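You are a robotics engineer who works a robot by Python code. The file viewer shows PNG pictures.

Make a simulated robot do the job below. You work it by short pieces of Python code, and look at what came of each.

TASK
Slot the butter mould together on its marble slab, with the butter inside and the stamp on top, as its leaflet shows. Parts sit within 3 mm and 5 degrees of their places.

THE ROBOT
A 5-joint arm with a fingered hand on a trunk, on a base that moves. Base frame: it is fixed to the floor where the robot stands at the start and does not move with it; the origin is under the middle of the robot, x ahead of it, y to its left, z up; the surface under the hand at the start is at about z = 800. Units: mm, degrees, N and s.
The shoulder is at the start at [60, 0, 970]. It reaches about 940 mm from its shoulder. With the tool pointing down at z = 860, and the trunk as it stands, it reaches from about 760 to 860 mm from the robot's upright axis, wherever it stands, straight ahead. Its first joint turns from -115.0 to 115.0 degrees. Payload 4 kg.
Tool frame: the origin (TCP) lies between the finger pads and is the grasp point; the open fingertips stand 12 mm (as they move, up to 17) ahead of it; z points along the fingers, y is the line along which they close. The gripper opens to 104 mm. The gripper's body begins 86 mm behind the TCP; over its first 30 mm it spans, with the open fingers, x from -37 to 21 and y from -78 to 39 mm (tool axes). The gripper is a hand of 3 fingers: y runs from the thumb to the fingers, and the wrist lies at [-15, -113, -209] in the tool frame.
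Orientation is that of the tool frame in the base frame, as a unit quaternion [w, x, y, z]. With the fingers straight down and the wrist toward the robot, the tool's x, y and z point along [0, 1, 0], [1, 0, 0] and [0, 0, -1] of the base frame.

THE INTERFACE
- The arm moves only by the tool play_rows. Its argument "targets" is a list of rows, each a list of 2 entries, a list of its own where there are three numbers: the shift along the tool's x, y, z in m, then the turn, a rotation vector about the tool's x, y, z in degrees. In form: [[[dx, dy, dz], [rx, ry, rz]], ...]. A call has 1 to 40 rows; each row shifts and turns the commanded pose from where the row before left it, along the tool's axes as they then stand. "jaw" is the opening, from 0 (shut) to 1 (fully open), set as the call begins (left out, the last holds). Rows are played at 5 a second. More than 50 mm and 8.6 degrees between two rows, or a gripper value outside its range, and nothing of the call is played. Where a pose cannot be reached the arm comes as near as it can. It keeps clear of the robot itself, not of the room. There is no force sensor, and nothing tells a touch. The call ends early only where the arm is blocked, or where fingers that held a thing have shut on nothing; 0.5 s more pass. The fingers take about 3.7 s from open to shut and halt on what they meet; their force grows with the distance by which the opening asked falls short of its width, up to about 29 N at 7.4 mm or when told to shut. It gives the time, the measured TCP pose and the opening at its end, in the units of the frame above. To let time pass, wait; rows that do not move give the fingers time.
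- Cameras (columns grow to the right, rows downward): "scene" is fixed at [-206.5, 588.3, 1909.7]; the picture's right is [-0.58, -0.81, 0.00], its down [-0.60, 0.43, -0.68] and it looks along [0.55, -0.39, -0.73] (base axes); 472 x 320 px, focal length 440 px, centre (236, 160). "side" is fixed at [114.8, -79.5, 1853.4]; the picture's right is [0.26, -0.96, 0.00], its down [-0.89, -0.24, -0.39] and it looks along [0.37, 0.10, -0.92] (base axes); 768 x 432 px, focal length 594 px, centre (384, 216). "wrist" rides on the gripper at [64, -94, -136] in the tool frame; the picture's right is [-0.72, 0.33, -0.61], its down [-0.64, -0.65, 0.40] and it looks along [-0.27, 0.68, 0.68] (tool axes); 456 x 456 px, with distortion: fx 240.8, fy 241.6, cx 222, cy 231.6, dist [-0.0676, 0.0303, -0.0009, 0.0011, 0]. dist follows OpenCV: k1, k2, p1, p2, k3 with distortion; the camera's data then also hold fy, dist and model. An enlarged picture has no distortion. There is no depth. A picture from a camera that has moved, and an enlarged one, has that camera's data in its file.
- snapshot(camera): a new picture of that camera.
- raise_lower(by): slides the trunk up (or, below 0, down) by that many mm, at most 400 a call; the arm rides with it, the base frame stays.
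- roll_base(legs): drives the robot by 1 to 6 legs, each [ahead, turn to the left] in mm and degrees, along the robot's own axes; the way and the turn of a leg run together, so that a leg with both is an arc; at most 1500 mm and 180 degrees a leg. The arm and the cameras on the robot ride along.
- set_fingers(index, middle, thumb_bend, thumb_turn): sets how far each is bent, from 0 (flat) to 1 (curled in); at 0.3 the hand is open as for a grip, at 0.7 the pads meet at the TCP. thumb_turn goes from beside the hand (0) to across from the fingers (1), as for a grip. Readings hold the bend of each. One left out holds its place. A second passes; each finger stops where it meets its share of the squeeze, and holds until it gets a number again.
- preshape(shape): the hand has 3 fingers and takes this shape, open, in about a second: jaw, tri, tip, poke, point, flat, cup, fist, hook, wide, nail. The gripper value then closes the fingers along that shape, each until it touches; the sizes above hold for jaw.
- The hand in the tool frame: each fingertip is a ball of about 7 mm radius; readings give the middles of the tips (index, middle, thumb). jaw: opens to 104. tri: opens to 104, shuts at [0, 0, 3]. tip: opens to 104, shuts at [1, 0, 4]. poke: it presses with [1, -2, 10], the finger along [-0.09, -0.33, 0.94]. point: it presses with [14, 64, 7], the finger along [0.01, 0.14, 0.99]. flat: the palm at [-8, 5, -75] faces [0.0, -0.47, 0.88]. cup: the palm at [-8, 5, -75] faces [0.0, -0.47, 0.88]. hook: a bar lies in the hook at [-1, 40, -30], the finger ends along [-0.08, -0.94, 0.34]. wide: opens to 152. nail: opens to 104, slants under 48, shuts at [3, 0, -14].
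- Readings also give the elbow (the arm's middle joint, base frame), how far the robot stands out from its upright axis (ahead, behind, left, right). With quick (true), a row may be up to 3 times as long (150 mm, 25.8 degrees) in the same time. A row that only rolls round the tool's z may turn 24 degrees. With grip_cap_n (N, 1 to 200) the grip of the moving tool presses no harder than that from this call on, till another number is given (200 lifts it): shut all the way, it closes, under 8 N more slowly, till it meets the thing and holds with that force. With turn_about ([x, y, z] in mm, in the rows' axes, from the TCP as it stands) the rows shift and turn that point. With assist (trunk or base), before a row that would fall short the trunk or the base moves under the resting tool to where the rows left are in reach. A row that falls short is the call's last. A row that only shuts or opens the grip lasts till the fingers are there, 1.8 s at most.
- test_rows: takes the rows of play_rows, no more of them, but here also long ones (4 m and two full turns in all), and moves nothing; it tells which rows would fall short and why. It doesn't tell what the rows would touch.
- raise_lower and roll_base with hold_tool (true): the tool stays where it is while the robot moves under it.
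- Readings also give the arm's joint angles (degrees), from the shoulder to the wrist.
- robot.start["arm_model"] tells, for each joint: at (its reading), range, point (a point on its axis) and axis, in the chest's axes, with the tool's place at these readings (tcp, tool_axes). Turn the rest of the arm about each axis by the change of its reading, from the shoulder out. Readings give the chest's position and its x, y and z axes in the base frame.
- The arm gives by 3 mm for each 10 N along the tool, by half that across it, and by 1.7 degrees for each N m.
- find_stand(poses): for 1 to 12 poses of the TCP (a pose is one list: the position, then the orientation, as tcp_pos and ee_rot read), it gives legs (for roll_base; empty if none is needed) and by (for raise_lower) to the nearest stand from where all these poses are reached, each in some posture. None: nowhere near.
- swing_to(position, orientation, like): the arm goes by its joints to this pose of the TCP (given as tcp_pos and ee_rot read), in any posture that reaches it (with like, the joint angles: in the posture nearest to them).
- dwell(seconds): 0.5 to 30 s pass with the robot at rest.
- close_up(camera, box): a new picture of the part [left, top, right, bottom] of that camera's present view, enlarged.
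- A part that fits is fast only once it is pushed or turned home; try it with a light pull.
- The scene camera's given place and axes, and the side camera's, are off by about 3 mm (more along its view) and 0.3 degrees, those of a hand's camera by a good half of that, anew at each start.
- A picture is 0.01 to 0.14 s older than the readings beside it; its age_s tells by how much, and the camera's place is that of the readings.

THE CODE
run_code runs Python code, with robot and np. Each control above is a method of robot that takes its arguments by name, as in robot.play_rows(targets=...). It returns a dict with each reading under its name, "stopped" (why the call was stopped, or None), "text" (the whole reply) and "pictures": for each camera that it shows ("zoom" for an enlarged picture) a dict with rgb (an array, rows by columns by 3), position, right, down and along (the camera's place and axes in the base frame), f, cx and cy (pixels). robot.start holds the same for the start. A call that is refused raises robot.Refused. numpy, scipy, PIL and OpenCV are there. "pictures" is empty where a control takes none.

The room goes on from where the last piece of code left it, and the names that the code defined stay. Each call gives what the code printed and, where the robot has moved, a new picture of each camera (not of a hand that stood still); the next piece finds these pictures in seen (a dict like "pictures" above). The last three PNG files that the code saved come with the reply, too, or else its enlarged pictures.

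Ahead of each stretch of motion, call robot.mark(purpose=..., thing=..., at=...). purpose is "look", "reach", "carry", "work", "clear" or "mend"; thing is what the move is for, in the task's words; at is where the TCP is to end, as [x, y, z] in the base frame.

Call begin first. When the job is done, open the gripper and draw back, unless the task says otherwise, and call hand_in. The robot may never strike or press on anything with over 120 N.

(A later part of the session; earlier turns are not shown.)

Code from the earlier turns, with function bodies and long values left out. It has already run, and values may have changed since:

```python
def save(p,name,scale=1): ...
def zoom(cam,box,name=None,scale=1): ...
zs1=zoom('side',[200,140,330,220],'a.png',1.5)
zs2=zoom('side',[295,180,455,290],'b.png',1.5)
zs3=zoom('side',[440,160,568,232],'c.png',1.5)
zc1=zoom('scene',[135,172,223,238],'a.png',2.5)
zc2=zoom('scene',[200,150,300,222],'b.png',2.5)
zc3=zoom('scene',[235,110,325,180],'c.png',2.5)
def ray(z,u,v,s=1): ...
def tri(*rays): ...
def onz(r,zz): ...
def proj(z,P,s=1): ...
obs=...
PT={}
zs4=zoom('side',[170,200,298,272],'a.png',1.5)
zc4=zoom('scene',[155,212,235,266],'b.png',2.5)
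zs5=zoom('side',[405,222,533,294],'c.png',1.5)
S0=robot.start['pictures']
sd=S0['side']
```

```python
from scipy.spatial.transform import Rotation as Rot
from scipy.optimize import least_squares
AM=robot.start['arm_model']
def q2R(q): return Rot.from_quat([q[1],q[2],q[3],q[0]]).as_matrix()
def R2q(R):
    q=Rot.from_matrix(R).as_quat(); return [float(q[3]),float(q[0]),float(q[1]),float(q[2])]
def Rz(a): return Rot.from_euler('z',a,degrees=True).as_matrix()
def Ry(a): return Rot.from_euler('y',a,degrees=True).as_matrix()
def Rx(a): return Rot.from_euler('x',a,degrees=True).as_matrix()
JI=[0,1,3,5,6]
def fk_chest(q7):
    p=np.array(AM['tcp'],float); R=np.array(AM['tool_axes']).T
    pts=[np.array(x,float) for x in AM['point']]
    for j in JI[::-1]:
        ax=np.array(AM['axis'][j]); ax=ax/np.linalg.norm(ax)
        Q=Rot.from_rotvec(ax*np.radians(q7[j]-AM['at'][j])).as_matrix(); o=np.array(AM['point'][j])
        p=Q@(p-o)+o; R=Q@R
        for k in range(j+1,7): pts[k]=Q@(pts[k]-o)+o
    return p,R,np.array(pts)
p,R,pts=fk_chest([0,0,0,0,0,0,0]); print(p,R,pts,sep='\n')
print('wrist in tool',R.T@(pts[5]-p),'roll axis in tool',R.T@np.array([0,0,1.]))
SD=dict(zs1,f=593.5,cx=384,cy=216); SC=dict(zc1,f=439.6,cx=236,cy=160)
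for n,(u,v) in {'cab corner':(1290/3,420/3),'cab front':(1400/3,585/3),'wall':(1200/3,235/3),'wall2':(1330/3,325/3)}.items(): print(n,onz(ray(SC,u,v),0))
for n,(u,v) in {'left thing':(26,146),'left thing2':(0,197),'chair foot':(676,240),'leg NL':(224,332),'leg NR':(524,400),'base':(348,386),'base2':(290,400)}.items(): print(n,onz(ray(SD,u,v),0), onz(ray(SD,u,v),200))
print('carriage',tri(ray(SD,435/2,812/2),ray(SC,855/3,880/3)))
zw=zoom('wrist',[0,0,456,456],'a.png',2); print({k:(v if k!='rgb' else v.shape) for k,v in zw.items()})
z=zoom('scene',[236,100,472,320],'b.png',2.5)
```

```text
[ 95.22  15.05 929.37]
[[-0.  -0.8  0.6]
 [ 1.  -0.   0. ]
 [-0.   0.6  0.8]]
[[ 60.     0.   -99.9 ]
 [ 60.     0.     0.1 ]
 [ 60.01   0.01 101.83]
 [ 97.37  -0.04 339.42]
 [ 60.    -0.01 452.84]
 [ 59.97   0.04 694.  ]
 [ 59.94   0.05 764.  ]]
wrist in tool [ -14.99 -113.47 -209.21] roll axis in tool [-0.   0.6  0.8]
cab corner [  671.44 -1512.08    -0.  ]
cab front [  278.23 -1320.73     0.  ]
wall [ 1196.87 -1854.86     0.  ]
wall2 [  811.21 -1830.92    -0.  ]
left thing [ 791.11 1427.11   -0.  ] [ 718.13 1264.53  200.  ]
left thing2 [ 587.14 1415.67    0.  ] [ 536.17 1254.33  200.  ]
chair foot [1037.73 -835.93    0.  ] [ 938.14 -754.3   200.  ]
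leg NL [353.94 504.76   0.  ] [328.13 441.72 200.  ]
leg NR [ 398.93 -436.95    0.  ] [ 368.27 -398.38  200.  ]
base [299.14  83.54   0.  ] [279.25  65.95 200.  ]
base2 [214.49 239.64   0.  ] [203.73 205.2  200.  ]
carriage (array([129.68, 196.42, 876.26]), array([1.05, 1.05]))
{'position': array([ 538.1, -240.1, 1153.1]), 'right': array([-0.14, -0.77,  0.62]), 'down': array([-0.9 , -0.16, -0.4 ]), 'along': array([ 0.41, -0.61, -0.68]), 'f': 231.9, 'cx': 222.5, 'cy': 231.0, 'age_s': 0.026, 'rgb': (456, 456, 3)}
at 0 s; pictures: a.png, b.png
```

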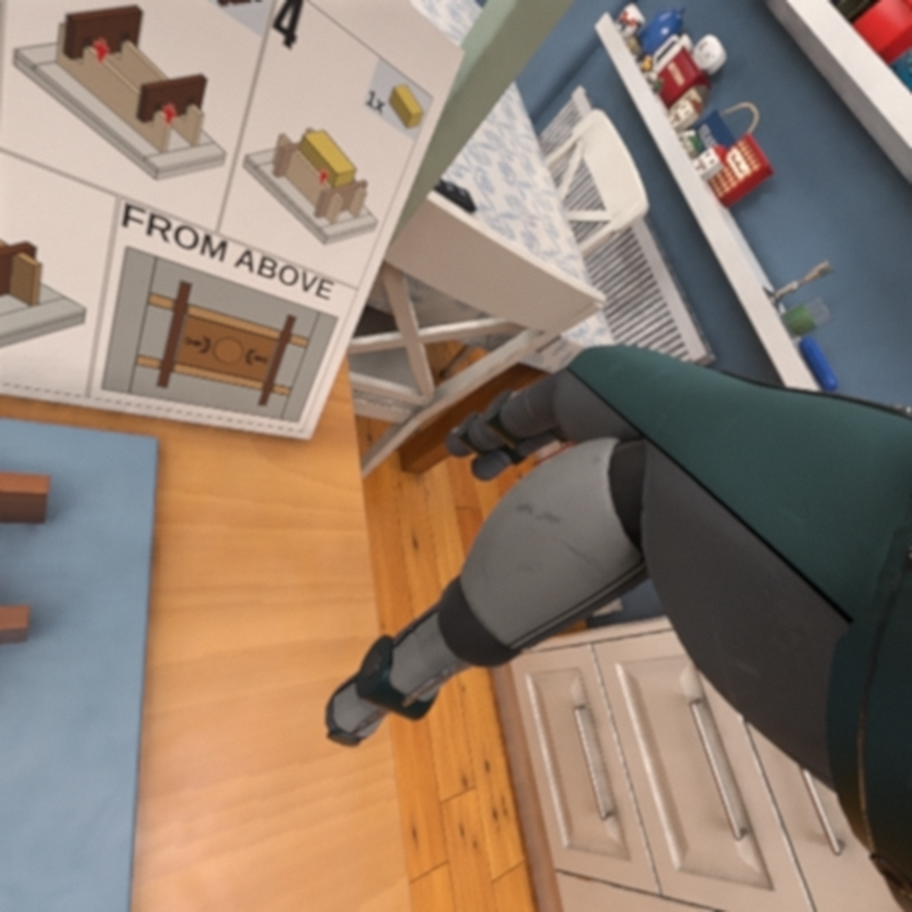

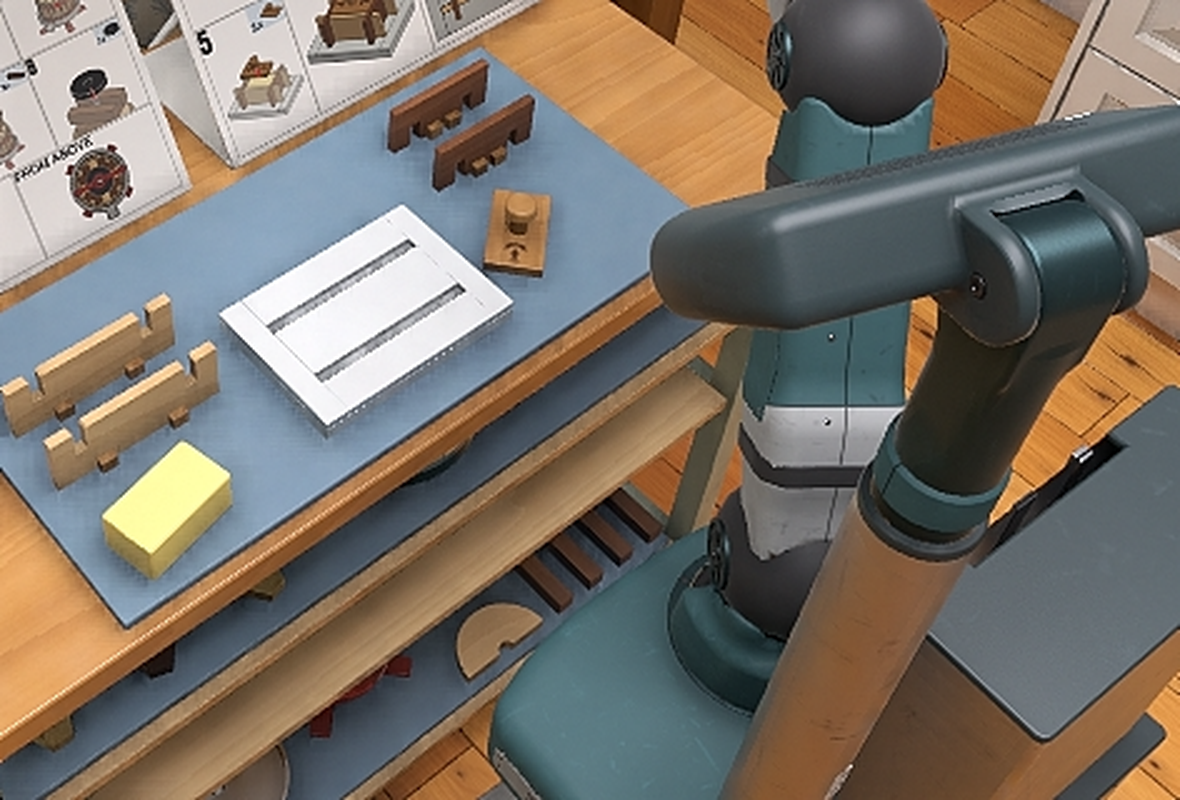

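```python
import time
zw1=zoom('wrist',[0,195,140,335],'a.png',2); print({k:(v.tolist() if hasattr(v,'tolist') else v) for k,v in zw1.items() if k!='rgb'})
zw2=zoom('wrist',[205,180,281,256],'b.png',2); print({k:(v.tolist() if hasattr(v,'tolist') else v) for k,v in zw2.items() if k!='rgb'})
zw3=zoom('wrist',[148,308,224,384],'c.png',2); print({k:(v.tolist() if hasattr(v,'tolist') else v) for k,v in zw3.items() if k!='rgb'})
st=robot.start
R0=q2R(st['ee_rot']); p0=np.array(st['tcp_pos'])
print(R0.T@(zw2['position']-p0), R0.T@zw2['right'],R0.T@zw2['down'],R0.T@zw2['along'])
tips=p0+np.array(st['fingertips'])@R0.T
print(proj(zw2,tips,2),proj(zw3,tips,2))
```

```text
{'position': [538.1, -240.1, 1153.1], 'right': [-0.1379, -0.7741, 0.6178], 'down': [-0.9023, -0.1589, -0.4006], 'along': [0.4083, -0.6128, -0.6767], 'f': 737.5, 'cx': 709.7, 'cy': 120.8, 'age_s': 0.026}
{'position': [538.1, -240.1, 1153.1], 'right': [-0.1379, -0.7741, 0.6178], 'down': [-0.9023, -0.1589, -0.4006], 'along': [0.4083, -0.6128, -0.6767], 'f': 1437.4, 'cx': 101.8, 'cy': 309.5, 'age_s': 0.026}
{'position': [538.1, -240.1, 1153.1], 'right': [-0.1379, -0.7741, 0.6178], 'down': [-0.9023, -0.1589, -0.4006], 'along': [0.4083, -0.6128, -0.6767], 'f': 1375.3, 'cx': 440.4, 'cy': -438.4, 'age_s': 0.026}
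[  63.22  -93.62 -134.6 ] [-0.72  0.33 -0.61] [-0.64 -0.65  0.4 ] [-0.27  0.68  0.68]
[[ 285.69  532.18]
 [ 438.68  670.94]
 [-376.78 2192.98]] [[ 959.35 -959.87]
 [1105.72 -827.1 ]
 [ 325.5   629.18]]
at 0 s; pictures: a.png, b.png, c.png
```

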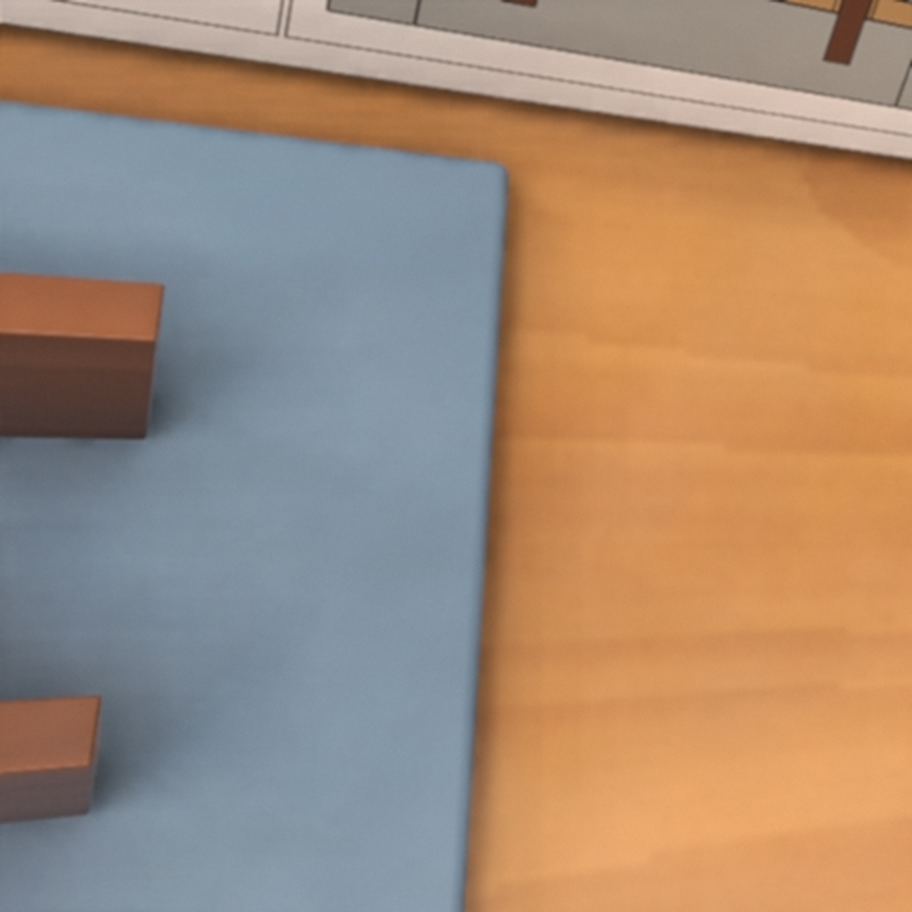

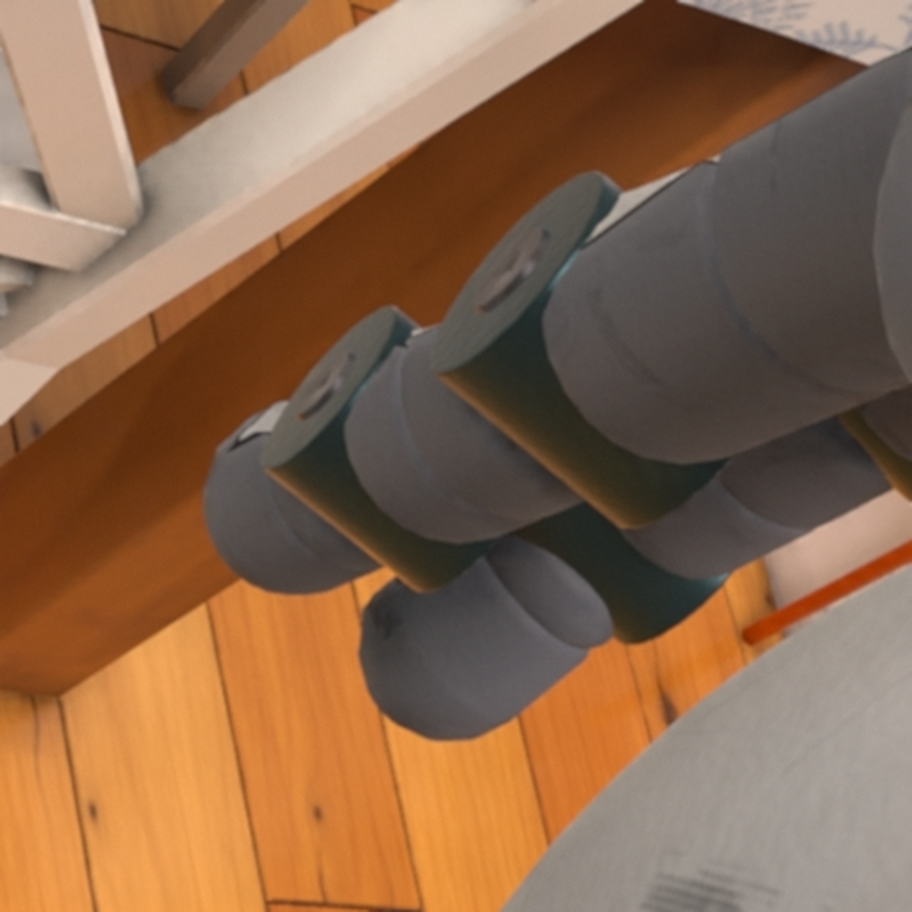

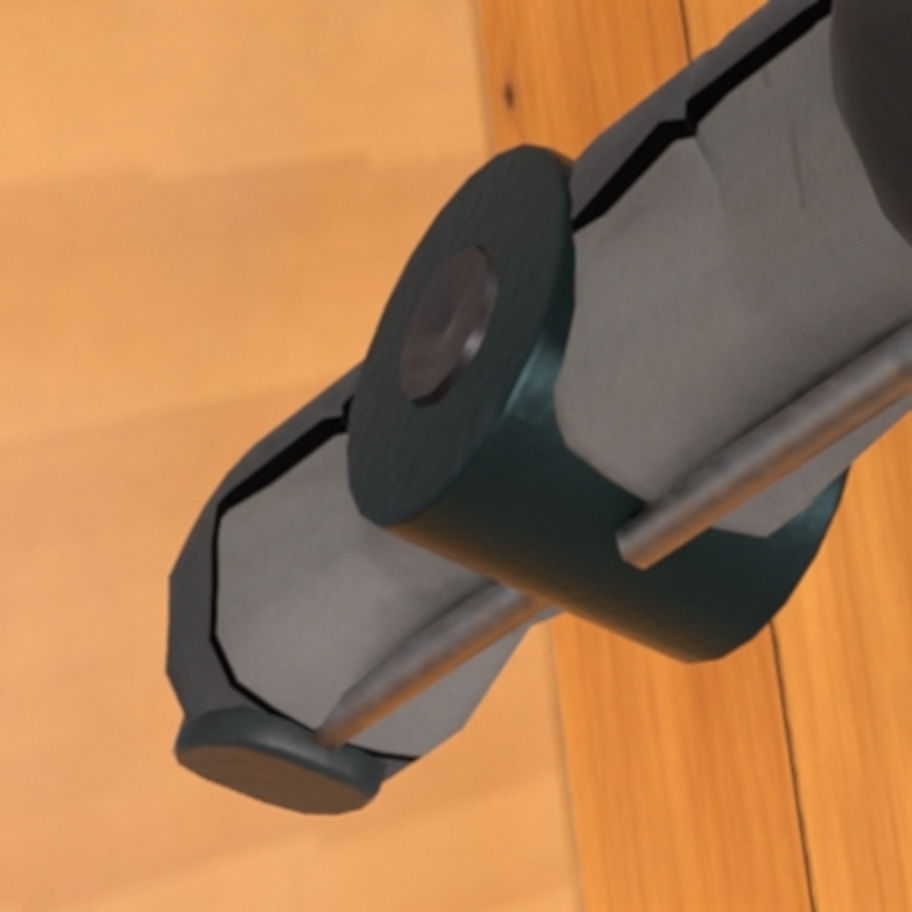

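```python
def zoom_at(cam,P,mag=6,name=None,scale=1,ref=None):
    base={'side':SD,'scene':SC}[cam]; W,H={'side':(768,432),'scene':(472,320)}[cam]
    u,v=proj(base,P)[0]; w=W/mag/2; h=H/mag/2
    u=min(max(u,w),W-w); v=min(max(v,h),H-h)
    z=zoom(cam,[float(u-w),float(v-h),float(u+w),float(v+h)],name,scale); z['cam']=cam; return z
for z in (zs1,zs2,zs3,zs4,zs5): z['cam']='side'
for z in (zc1,zc2,zc3,zc4): z['cam']='scene'
for z in (zw1,zw2,zw3): z['cam']='wrist'
V0=[zs1,zs3,zs4,zs5]
for P in ([535,45,830],[450,35,830]): V0.append(zoom_at('side',P))
for P in ([490,95,825],[495,-20,825],[540,268,840],[620,-168,835],[490,-135,825],[410,275,830]): V0.append(zoom_at('scene',P))
V0.append(zw1)
save(V0[4],'a.png',2); save(V0[7],'b.png',2.5); save(V0[9],'c.png',2.5)
print([ (z['f'],z['rgb'].shape) for z in V0])
```

```text
[(3204.7, (432, 768, 3)), (3560.7, (432, 768, 3)), (3560.7, (432, 768, 3)), (3560.7, (432, 768, 3)), (3560.7, (432, 768, 3)), (3560.7, (432, 768, 3)), (2634.3, (320, 472, 3)), (2636.5, (320, 472, 3)), (2634.3, (320, 472, 3)), (2636.5, (320, 472, 3)), (2634.3, (320, 472, 3)), (2636.5, (320, 472, 3)), (737.5, (456, 456, 3))]
at 0 s; pictures: a.png, b.png, c.png
```

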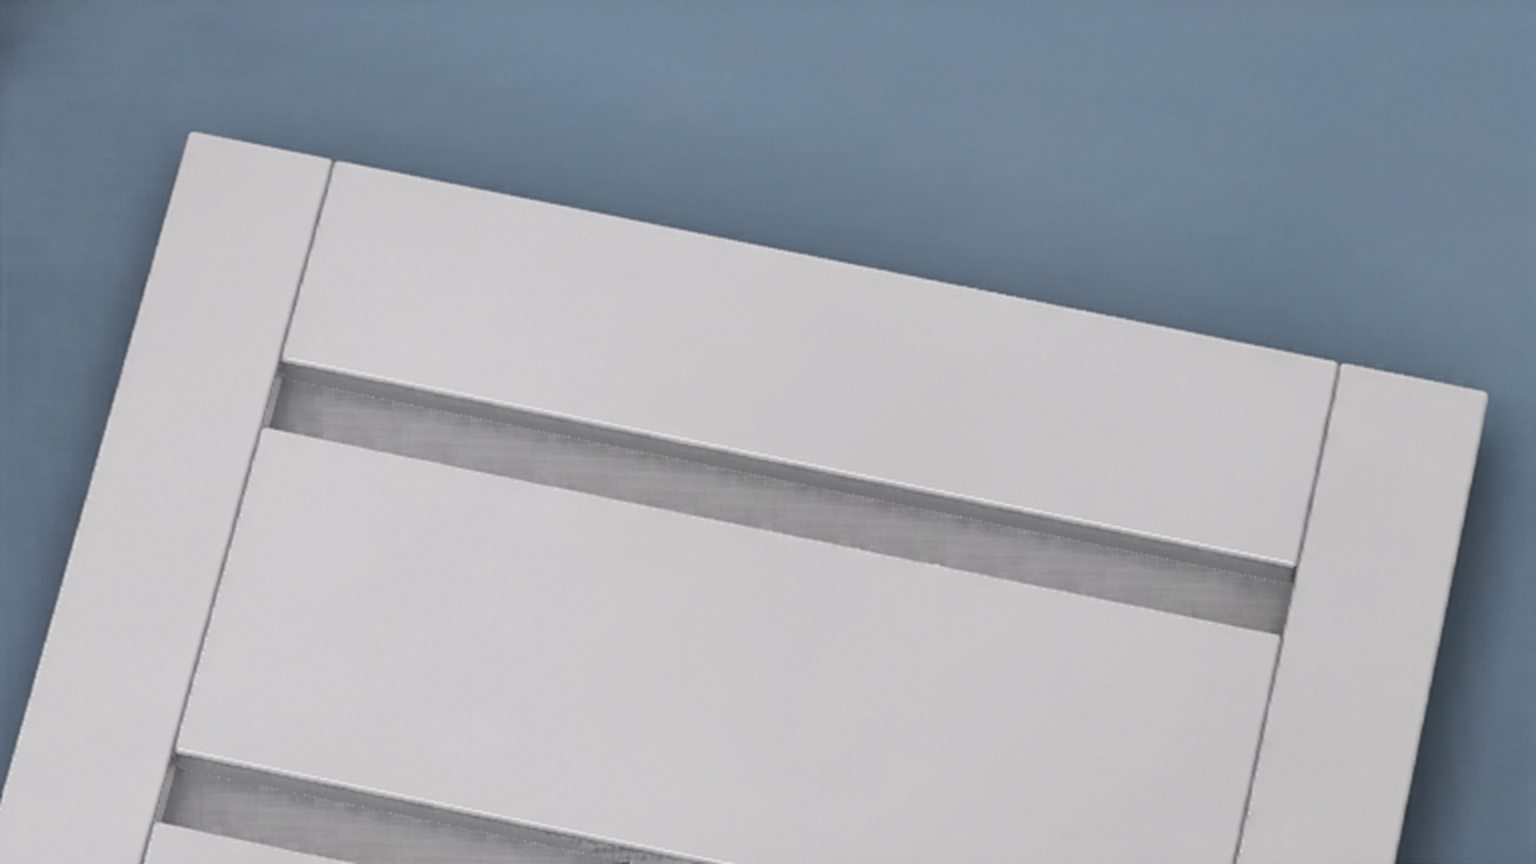

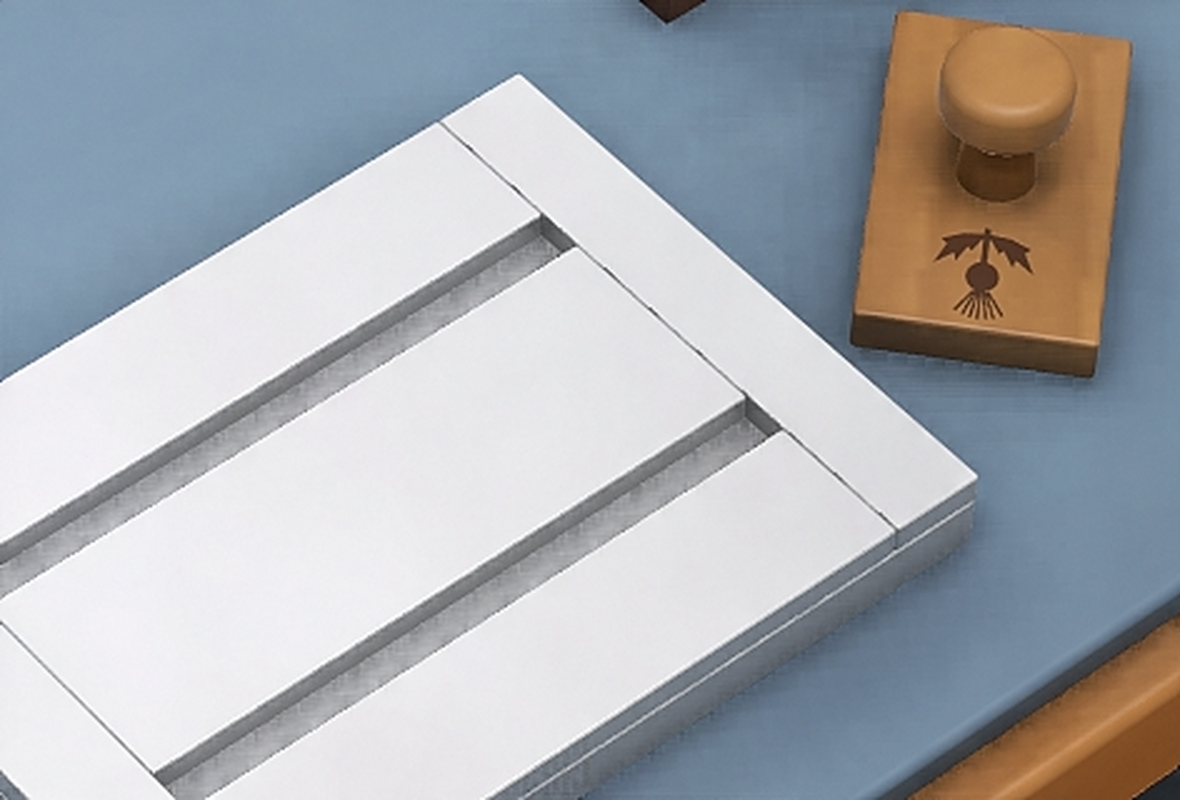

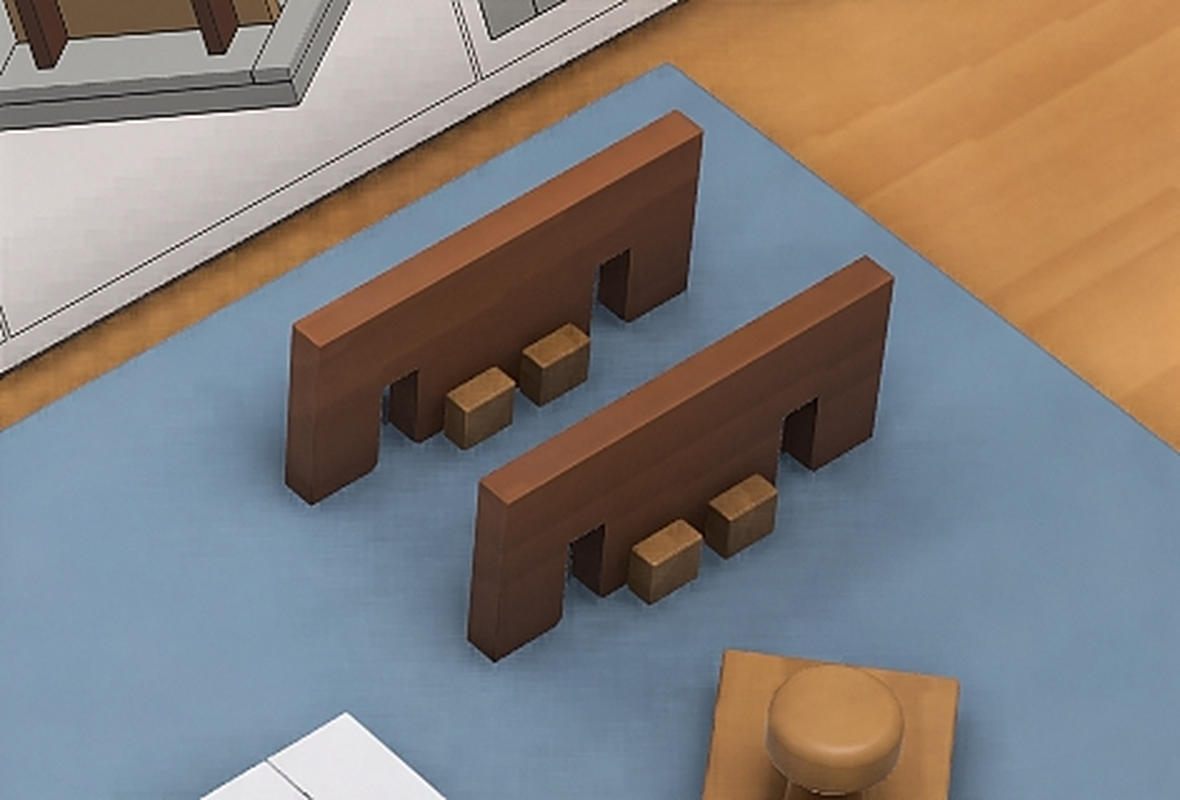

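```python
G=dict(zm=808.,SL=210.,SW=150.,SH=20.,GL=161.5,GW=11.5,GP=67.5,LL=160.,LT=10.,LH=58.,DL=120.,DH=52.,NP=105.,NW=11.,NZ=32.,DW=11.5,DZ=26.,
       TL=92.,TW=55.,TH=12.,KH=46.)
for n,(x,y,a) in dict(S=(491.7,39.4,2.7),L1=(571.1,268.5,2.7),L2=(505.9,265.1,2.7),D1=(652.2,-167.5,2.7),D2=(587,-170.7,2.7),T=(490,-135,44),B=(410,275,15)).items():
    G[n+'x']=x;G[n+'y']=y;G[n+'a']=a;G[n+'z']=0.;G[n+'rx']=0.;G[n+'ry']=0.
for c in ('side','scene','wrist'):
    for i in range(6): G[c+str(i)]=0.
def cam(z,g):
    c=z['cam']; M=np.stack([z['right'],z['down'],z['along']],1).astype(float)
    U,_,Vt=np.linalg.svd(M); M=U@Vt
    d=np.array([g[c+str(i)] for i in range(6)])
    if 'vid' in z: d=d+np.array([g.get(z['vid']+str(i),0.) for i in range(6)])
    pos=np.array(z['position'])+M@d[:3]; M=M@Rot.from_rotvec(np.radians(d[3:])).as_matrix()
    return dict(position=pos,right=M[:,0],down=M[:,1],along=M[:,2],f=z['f'],cx=z['cx'],cy=z['cy'])
def pose(n,g): return np.array([g[n+'x'],g[n+'y'],g['zm']+g[n+'z']]), Rz(g[n+'a'])@Ry(g[n+'ry'])@Rx(g[n+'rx'])
def W(n,loc,g):
    p,R=pose(n,g); return p+np.asarray(loc,float)@R.T
sg={'F':1,'N':-1,'L':1,'R':-1}
def mpt(k,g):
    n,s=k.split('_')
    if n=='slab': return W('S',[sg[s[0]]*g['SW']/2,sg[s[1]]*g['SL']/2,g['SH']],g)
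    if n in('g1','g2'): return W('S',[(1 if n=='g1' else -1)*g['GP']/2+sg[s[0]]*g['GW']/2,sg[s[1]]*g['GL']/2,g['SH']],g)
    if n=='T':
        if s=='k': return W('T',[0,0,g['KH']],g)
        return W('T',[sg[s[1]]*g['TW']/2,sg[s[2]]*g['TL']/2,g['TH']*(s[0]=='t')],g)
    L,H=(g['LL'],g['LH']) if n[0]=='L' else (g['DL'],g['DH'])
    if s[0]=='n':
        P,w,zz=(g['NP'],g['NW'],g['NZ']) if n[0]=='L' else (g['GP'],g['DW'],g['DZ'])
        return W(n,[sg[s[1]]*g['LT']/2,sg[s[2]]*P/2+sg[s[3]]*w/2,zz],g)
    return W(n,[sg[s[1]]*g['LT']/2,sg[s[2]]*L/2,H*(s[0]=='t')],g)
PO=[(k,)+o for k,v in obs.items() for o in v]
PO+=[('D1_tFR',zw1,164,284,2),('D1_tNR',zw1,158,339,2),('D1_bNR',zw1,146,438,2),('D2_tFR',zw1,101,695,2),('D2_tNR',zw1,93,766,2),('D2_bNR',zw1,88,813,2)]
PO+=[('L1_nNLL',zs1,383,173,1.5),('L1_nNLR',zs1,427,181,1.5),('L1_nNRL',zs1,818,259,1.5),('L1_nNRR',zs1,863,268,1.5),
     ('L2_nNLL',zs1,298,415,1.5),('L2_nNLR',zs1,342,424,1.5),('L2_nNRL',zs1,741,506,1.5),('L2_nNRR',zs1,787,515,1.5),
     ('L1_nNLL',zc1,319,471,2.5),('L1_nNLR',zc1,356,449,2.5),('L1_nNRL',zc1,682,257,2.5),('L1_nNRR',zc1,717,236,2.5),
     ('L2_nNLL',zc1,463,644,2.5),('L2_nNLR',zc1,500,621,2.5),('L2_nNRL',zc1,830,418,2.5),('L2_nNRR',zc1,866,396,2.5),
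     ('D1_nNLL',zs3,382,197,1.5),('D1_nNLR',zs3,432,207,1.5),('D1_nNRL',zs3,697,259,1.5),('D1_nNRR',zs3,749,269,1.5),
     ('D2_nNLL',zs3,333,473,1.5),('D2_nNLR',zs3,385,484,1.5),('D2_nNRL',zs3,656,538,1.5),('D2_nNRR',zs3,709,549,1.5),
     ('D2_nNLL',V0[9],568,545,2.5),('D2_nNLR',V0[9],606,523,2.5),('D2_nNRL',V0[9],784,416,2.5),('D2_nNRR',V0[9],819,396,2.5),
     ('T_tFL',zs5,301,325,1.5),('T_tFR',zs5,689,119,1.5),('T_tNL',zs5,437,547,1.5),('T_tNR',zs5,828,333,1.5),('T_bNL',zs5,433,561,1.5),('T_k',zs5,586,274,1.5),
     ('T_tFL',V0[7],853,312,2.5),('T_tFR',V0[7],897,10,2.5),('T_tNL',V0[7],1098,344,2.5),('T_tNR',V0[7],1133,40,2.5),('T_bNL',V0[7],1093,378,2.5),('T_bFL',V0[7],850,346,2.5),('T_k',V0[7],1009,73,2.5)]
zw1['vid']='v0_'
for i in range(6): G['v0_'+str(i)]=0.
def priors(keys):
    pr={}
    for k in keys:
        if k[:-1] in('side','scene'): pr[k]=(0,[3,3,5,.3,.3,.3][int(k[-1])])
        elif k[:-1]=='wrist': pr[k]=(0,[1.7,1.7,2.5,.17,.17,.17][int(k[-1])])
        elif k[0]=='v' and '_' in k: pr[k]=(0,[.4,.4,.4,.1,.1,.1][int(k[-1])])
    return pr
def solve(resf,keys,g,extra={},loss='soft_l1'):
    pr=priors(keys); pr.update(extra)
    def f(x):
        gg=dict(g); gg.update(zip(keys,x))
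        return np.concatenate([resf(gg),[(gg[k]-m)/s for k,(m,s) in pr.items()]])
    s=least_squares(f,[g[k] for k in keys],loss=loss,f_scale=2.,diff_step=None,x_scale='jac')
    gg=dict(g); gg.update(zip(keys,s.x)); C=np.linalg.pinv(s.jac.T@s.jac)
    return gg,dict(zip(keys,np.sqrt(np.diag(C)))),s.fun
def pres(PO,sig=0.7):
    def f(g):
        cs={}; out=[]
        for k,z,u,v,s in PO:
            if id(z) not in cs: cs[id(z)]=cam(z,g)
            out.append((proj(cs[id(z)],mpt(k,g))[0]-[u/s,v/s])/sig)
        return np.concatenate(out)
    return f
CK=[c+str(i) for c in ('side','scene','wrist') for i in range(6)]
keys=['zm','SL','SW','SH','GL','GW','GP','LL','LT','LH','DL','DH','NP','NW','NZ','DW','DZ','TL','TW','TH','KH']+[n+s for n in('S','L1','L2','D1','D2','T') for s in 'xya']+CK+['v0_'+str(i) for i in range(6)]
G,sd_,r=solve(pres(PO),keys,G)
print(np.sqrt(np.mean(r**2)))
print('; '.join(f'{k} {G[k]:.2f}±{sd_[k]:.2f}' for k in keys))
```

```text
0.4655777563303384
zm 812.50±2.98; SL 209.55±0.85; SW 149.25±0.65; SH 20.77±0.41; GL 161.60±0.65; GW 11.63±0.22; GP 67.25±0.29; LL 159.70±0.63; LT 9.64±0.10; LH 58.96±0.37; DL 119.88±0.48; DH 51.02±0.33; NP 107.11±0.44; NW 10.83±0.17; NZ 31.92±0.30; DW 10.96±0.17; DZ 24.79±0.27; TL 93.19±0.42; TW 53.32±0.27; TH 10.59±0.41; KH 43.73±0.59; Sx 488.90±1.89; Sy 36.68±1.73; Sa 2.96±0.14; L1x 567.40±2.15; L1y 266.10±2.09; L1a 2.92±0.15; L2x 502.44±2.05; L2y 262.78±2.04; L2a 2.92±0.15; D1x 649.80±2.17; D1y -170.38±1.92; D1a 2.89±0.16; D2x 584.79±2.01; D2y -173.66±1.87; D2a 2.89±0.16; Tx 490.20±1.87; Ty -137.90±1.78; Ta 44.20±0.16; side0 1.28±2.04; side1 0.89±2.08; side2 -2.89±2.84; side3 -0.03±0.10; side4 0.01±0.09; side5 -0.12±0.13; scene0 0.14±2.44; scene1 1.27±2.27; scene2 1.84±4.21; scene3 -0.05±0.08; scene4 0.21±0.10; scene5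 -0.03±0.12; wrist0 -0.25±1.53; wrist1 -0.54±1.55; wrist2 -0.57±2.38; wrist3 -0.06±0.14; wrist4 0.04±0.13; wrist5 0.01±0.14; v0_0 -0.01±0.40; v0_1 -0.03±0.40; v0_2 -0.01±0.40; v0_3 -0.02±0.10; v0_4 0.01±0.09; v0_5 0.00±0.09
at 0 s; pictures: none, as the robot has not moved
```

```python
TH0=G['Sa']
RD=np.array([[0,1,0],[1,0,0],[0,0,-1.]]).T
def Rtool(yaw,phi=0,beta=0): return Rz(yaw)@RD@Rx(beta)@Ry(phi)
for a in (1,2,4,8):
    print(a,robot.test_rows(targets=[[[0,0,0],[0,0,a]]])['text'])
for n in ('L1','L2'):
    P=W(n,[0,0,G['LH']-15],G)
    r=robot.find_stand(poses=[[*map(float,P),*R2q(Rtool(TH0))]]); print(n,P,r)
P=W('S',[33.7,0,60],G)
print(robot.find_stand(poses=[[*map(float,P),*R2q(Rtool(TH0))]]))
```

```text
1 every row is in reach
fingertips at the last pose, as now bent (base frame): [[629.0, -375.0, 1016.0], [620.0, -389.0, 1015.0], [531.0, -312.0, 1017.0]]
2 every row is in reach
fingertips at the last pose, as now bent (base frame): [[629.0, -376.0, 1016.0], [620.0, -390.0, 1015.0], [531.0, -311.0, 1017.0]]
4 would fall short: row 1 (row 1: the arm can't take that pose from this posture; short by 1.0 mm and 3.0 degrees; no clear posture reaches the last pose from here; with assist the robot looks for a place from which the rows are in reach)
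fingertips at the last pose, as now bent (base frame): [[628.0, -378.0, 1016.0], [618.0, -391.0, 1016.0], [533.0, -309.0, 1017.0]]
8 would fall short: row 1 (row 1: the arm can't take that pose from this posture; short by 1.0 mm and 7.0 degrees; no clear posture reaches the last pose from here; with assist the robot looks for a place from which the rows are in reach)
fingertips at the last pose, as now bent (base frame): [[626.0, -381.0, 1016.0], [615.0, -394.0, 1016.0], [535.0, -306.0, 1017.0]]
L1 [567.4  266.1  856.46] {'stopped': None, 'text': 'legs: [[0.0, -90.0], [-225.0, 0.0], [0.0, 90.0]]\nby: 0.0', 'legs': [[0.0, -90.0], [-225.0, 0.0], [0.0, 90.0]], 'by': 0.0, 'pictures': {}}
L2 [502.44 262.78 856.46] {'stopped': None, 'text': 'legs: [[0.0, -90.0], [-225.0, 0.0], [0.0, 90.0]]\nby: 0.0', 'legs': [[0.0, -90.0], [-225.0, 0.0], [0.0, 90.0]], 'by': 0.0, 'pictures': {}}
{'stopped': None, 'text': 'legs: []\nby: 0.0', 'legs': [], 'by': 0.0, 'pictures': {}}
at 0 s; pictures: scene, wrist, side
```

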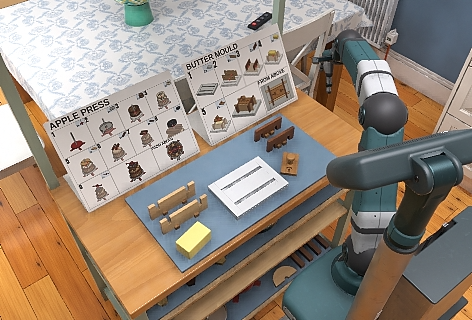

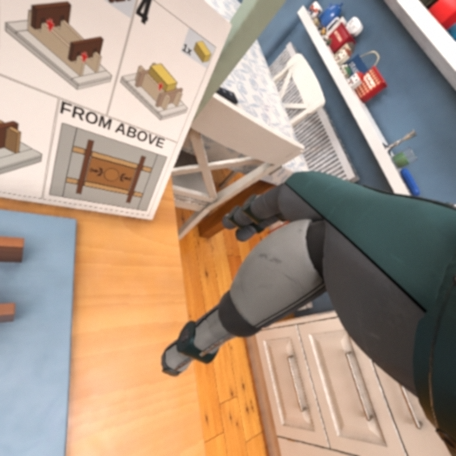

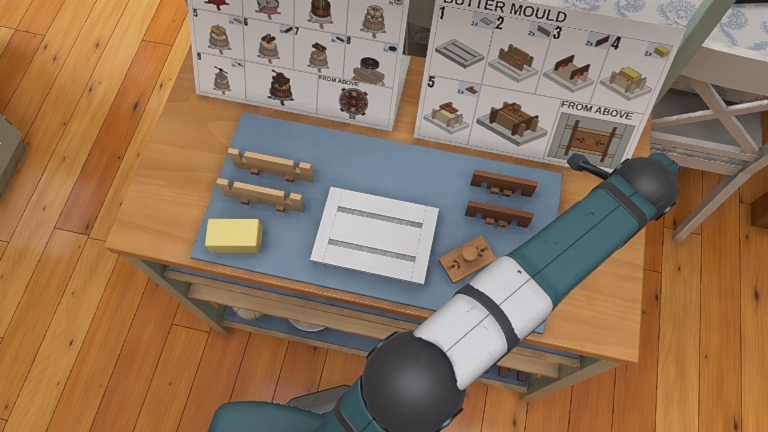

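```python
TH0=2.93
def T2B(p): return Rz(TH0)@np.array(p,float)
def B2T(p): return Rz(-TH0)@np.array(p,float)
_,R00,_=fk_chest([0]*7); U,_,Vt=np.linalg.svd(R00); R00=U@Vt
a_=np.degrees(np.arcsin(0.6018)); R00=np.array([[0,-np.cos(np.radians(a_)),0.6018],[1,0,0],[0,0.6018,np.cos(np.radians(a_))]])
WT=np.array([15,113.47,209.21]); AX=R00[2].copy()
LOG=[]
def state(r,show=True):
    global ST
    p=np.array(r['tcp_pos'],float); R=q2R(r['ee_rot']); q=r['joint angles']
    pc,Rc,_=fk_chest(q); Rb=R@Rc.T; h=np.degrees(np.arctan2(Rb[1,0]-Rb[0,1],Rb[0,0]+Rb[1,1]))
    c=p-Rz(h)@pc; sh=c+Rz(h)@[60,0,0]
    ST=dict(p=p,R=R,q=q,h=h,c=c,sh=sh,r=r); LOG.append(ST)
    if show:
        e=Rot.from_matrix(Rz(-TH0)@R@RD.T).as_euler('ZYX',degrees=True)
        print('t',r['clock'],'stopped:',r['stopped'],'| tcpT',B2T(p),'yaw/pitch/roll T',e,'grip',r['grip_width'],'q',q)
        print('   baseT',B2T(c),'headT %.2f'%(h-TH0),'shT',B2T(sh),'| chest',B2T(r['chest position']),'odo',r['robot x, y, heading'],'tips',np.array(r['fingertips']).tolist())
    return ST
state(robot.start)
def legs_sim(c,h,legs):
    c=np.array(c[:2],float)
    for d,t in legs:
        k=1 if abs(t)<1e-6 else np.sin(np.radians(t/2))/np.radians(t/2)
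        c=c+d*k*np.array([np.cos(np.radians(h+t/2)),np.sin(np.radians(h+t/2))]); h+=t
    return c,h,c+60*np.array([np.cos(np.radians(h)),np.sin(np.radians(h))])
print(legs_sim([0,0],-TH0,[[-45,41]]),legs_sim([0,0],-TH0,[[-45,41],[-45,38],[220,0]]))
def mark(purpose,thing,at): robot.mark(purpose=purpose,thing=thing,at=[round(float(x),1) for x in at])
mark('reach','far light side board of the butter mould',W('L1',[0,0,G['LH']-15],G))
r=robot.roll_base(legs=[[-45,41]],hold_tool=True); print(r['text']); state(r);
```

```text
t 0.0 stopped: None | tcpT [ 560.66 -375.15 1019.  ] yaw/pitch/roll T [-37.49  -0.1   -0.31] grip 103.5 q [35.1, 21.0, 0.0, 82.3, 0.0, 39.8, -0.6]
   baseT [  0.44  -0.32 970.16] headT -2.87 shT [ 60.36  -3.32 970.16] | chest [  0.05   0.9  969.8 ] odo [2.9, 0.2, 0.3] tips [[5.8, 57.5, 3.3], [-10.6, 58.0, 3.7], [-0.1, -59.1, 1.9]]
(array([-41.99, -13.3 ]), 38.07, array([ 5.24, 23.7 ])) (array([-13.05, 163.15]), 76.07, array([  1.4 , 221.39]))
clock: 6.7
tcp_pos: [580.8, -344.7, 1018.5]
ee_rot: [-0.001, 0.884, 0.468, 0.001]
grip_width: 103.5
shape: jaw
bend: [0.3, 0.3, 0.3, 0.97]
fingertips: [[5.8, 57.5, 3.3], [-10.6, 58.0, 3.7], [-0.1, -59.1, 1.9]]
joint angles: [75.1, 32.4, 0.0, 64.9, 0.0, 45.7, 0.2]
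elbow: [180.4, -98.4, 1234.7]
trunk travel left (down, up): [-483.0, 507.0]
robot x, y, heading: [-44.5, -14.1, 41.1]
stands out: [303.0, 286.0, 326.0, 735.0]
chest position: [-39.6, -14.7, 969.8]
chest axes: [[0.7538, 0.6571, 0.0], [-0.6571, 0.7538, 0.0001], [0.0001, -0.0001, 1.0]]
t 6.7 stopped: None | tcpT [ 562.42 -373.94 1018.5 ] yaw/pitch/roll T [-37.14   0.05   0.15] grip 103.5 q [75.1, 32.4, 0.0, 64.9, 0.0, 45.7, 0.2]
   baseT [-39.85 -12.1  969.04] headT 38.12 shT [  7.35  24.94 969.04] | chest [-40.3  -12.66 969.8 ] odo [-44.5, -14.1, 41.1] tips [[5.8, 57.5, 3.3], [-10.6, 58.0, 3.7], [-0.1, -59.1, 1.9]]
at 7 s; pictures: scene, wrist, side
```

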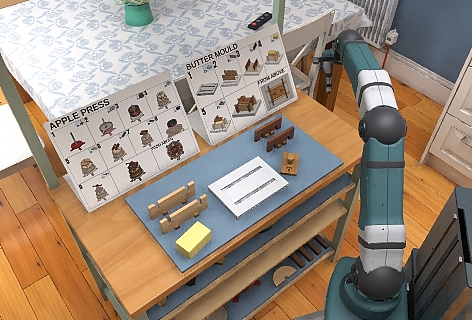

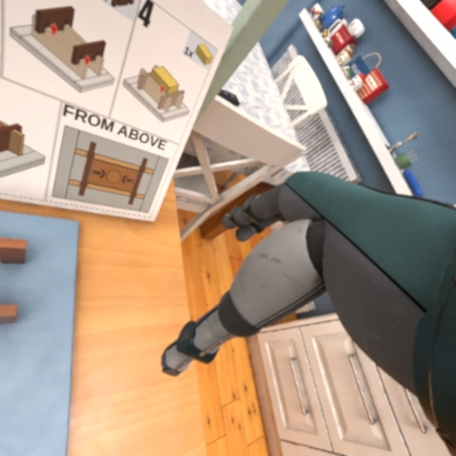

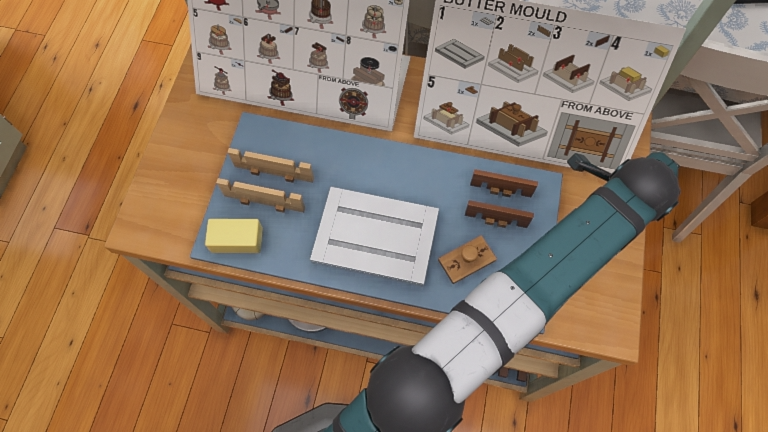

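```python
NV=[0]
def wz(box,name=None,scale=2,vid=None):
    z=zoom('wrist',[float(b) for b in box],name,scale); z['cam']='wrist'; z['vid']=vid or 'v%d_'%len(LOG); z['st']=ST
    for i in range(6): G.setdefault(z['vid']+str(i),0.)
    return z
zw4=wz([0,195,140,335])
r=robot.roll_base(legs=[[-48,38]]); state(r); print(r['stands out'])
```

```text
t 9.0 stopped: None | tcpT [ 632.     24.93 1019.5 ] yaw/pitch/roll T [0.15 0.08 0.08] grip 103.5 q [75.1, 32.4, 0.0, 64.9, 0.0, 45.6, 0.2]
   baseT [-66.75 -52.02 969.84] headT 75.41 shT [-51.63   6.04 969.84] | chest [-66.47 -52.57 969.2 ] odo [-66.8, -52.0, 78.4] tips [[5.8, 57.5, 3.3], [-10.6, 58.0, 3.7], [-0.1, -59.1, 1.9]]
[302.0, 286.0, 326.0, 735.0]
at 9 s; pictures: scene, wrist, side, 038_zoom.png
```

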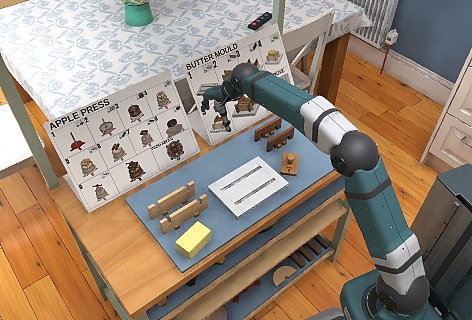

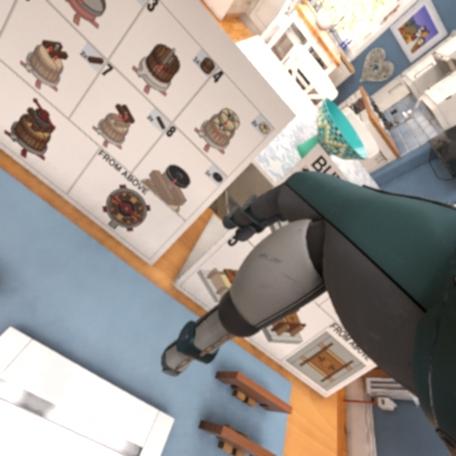

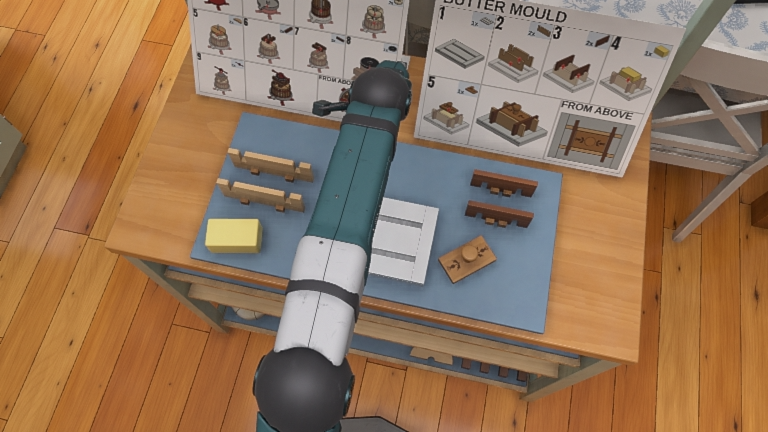

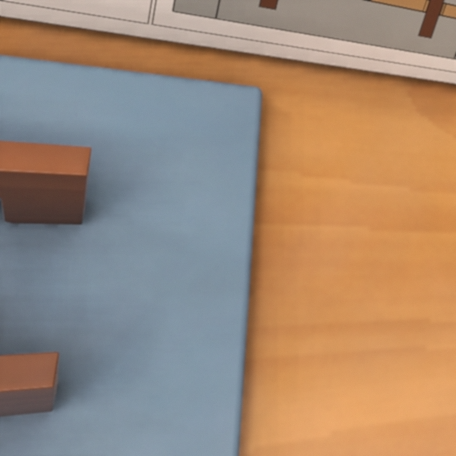

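```python
zw5=wz([0,276,180,456],'a.png'); zw6=wz([185,346,295,456],'b.png')
zh1=zoom_at('scene',ST['p']+[-40,20,70],6,'c.png',2.5)
print(proj(cam(zh1,G),ST['p']+np.array(r['fingertips'])@ST['R'].T,2.5), proj(cam(zh1,G),zw5['position'],2.5))
for z in (zw4,zw5): print(z['st']['R'].T@(z['position']-z['st']['p']), (z['st']['R'].T@z['along']).round(4).tolist(),(z['st']['R'].T@z['right']).round(4).tolist())
for k in ('slab_FL','slab_FR','g1_FL','g1_NL'): print(k,proj(cam(zw5,G),mpt(k,G),2))
for k in ('D1_tFL','D1_tNL','D1_tFR','D1_tNR','D1_bNL','D2_tFL','D2_tNL','D2_bFL'): print(k,proj(cam(zw6,G),mpt(k,G),2))
```

```text
[[355.5  383.69]
 [418.57 351.46]
 [727.99 671.11]] [[554.25 370.39]]
[  62.8   -96.12 -136.65] [-0.2681, 0.684, 0.6784] [-0.7191, 0.3265, -0.6135]
[  64.23  -94.08 -133.28] [-0.2684, 0.6843, 0.6781] [-0.7198, 0.3254, -0.6133]
slab_FL [[ 67.44 266.83]]
slab_FR [[887.79 719.31]]
g1_FL [[ 11.44 517.43]]
g1_NL [[-53.48 589.33]]
D1_tFL [[454.76 206.86]]
D1_tNL [[439.45 265.39]]
D1_tFR [[885.97 505.33]]
D1_tNR [[879.96 564.14]]
D1_bNL [[264.89 260.5 ]]
D2_tFL [[337.73 654.35]]
D2_tNL [[317.25 732.63]]
D2_bFL [[153.57 607.09]]
at 9 s; pictures: a.png, b.png, c.png
```

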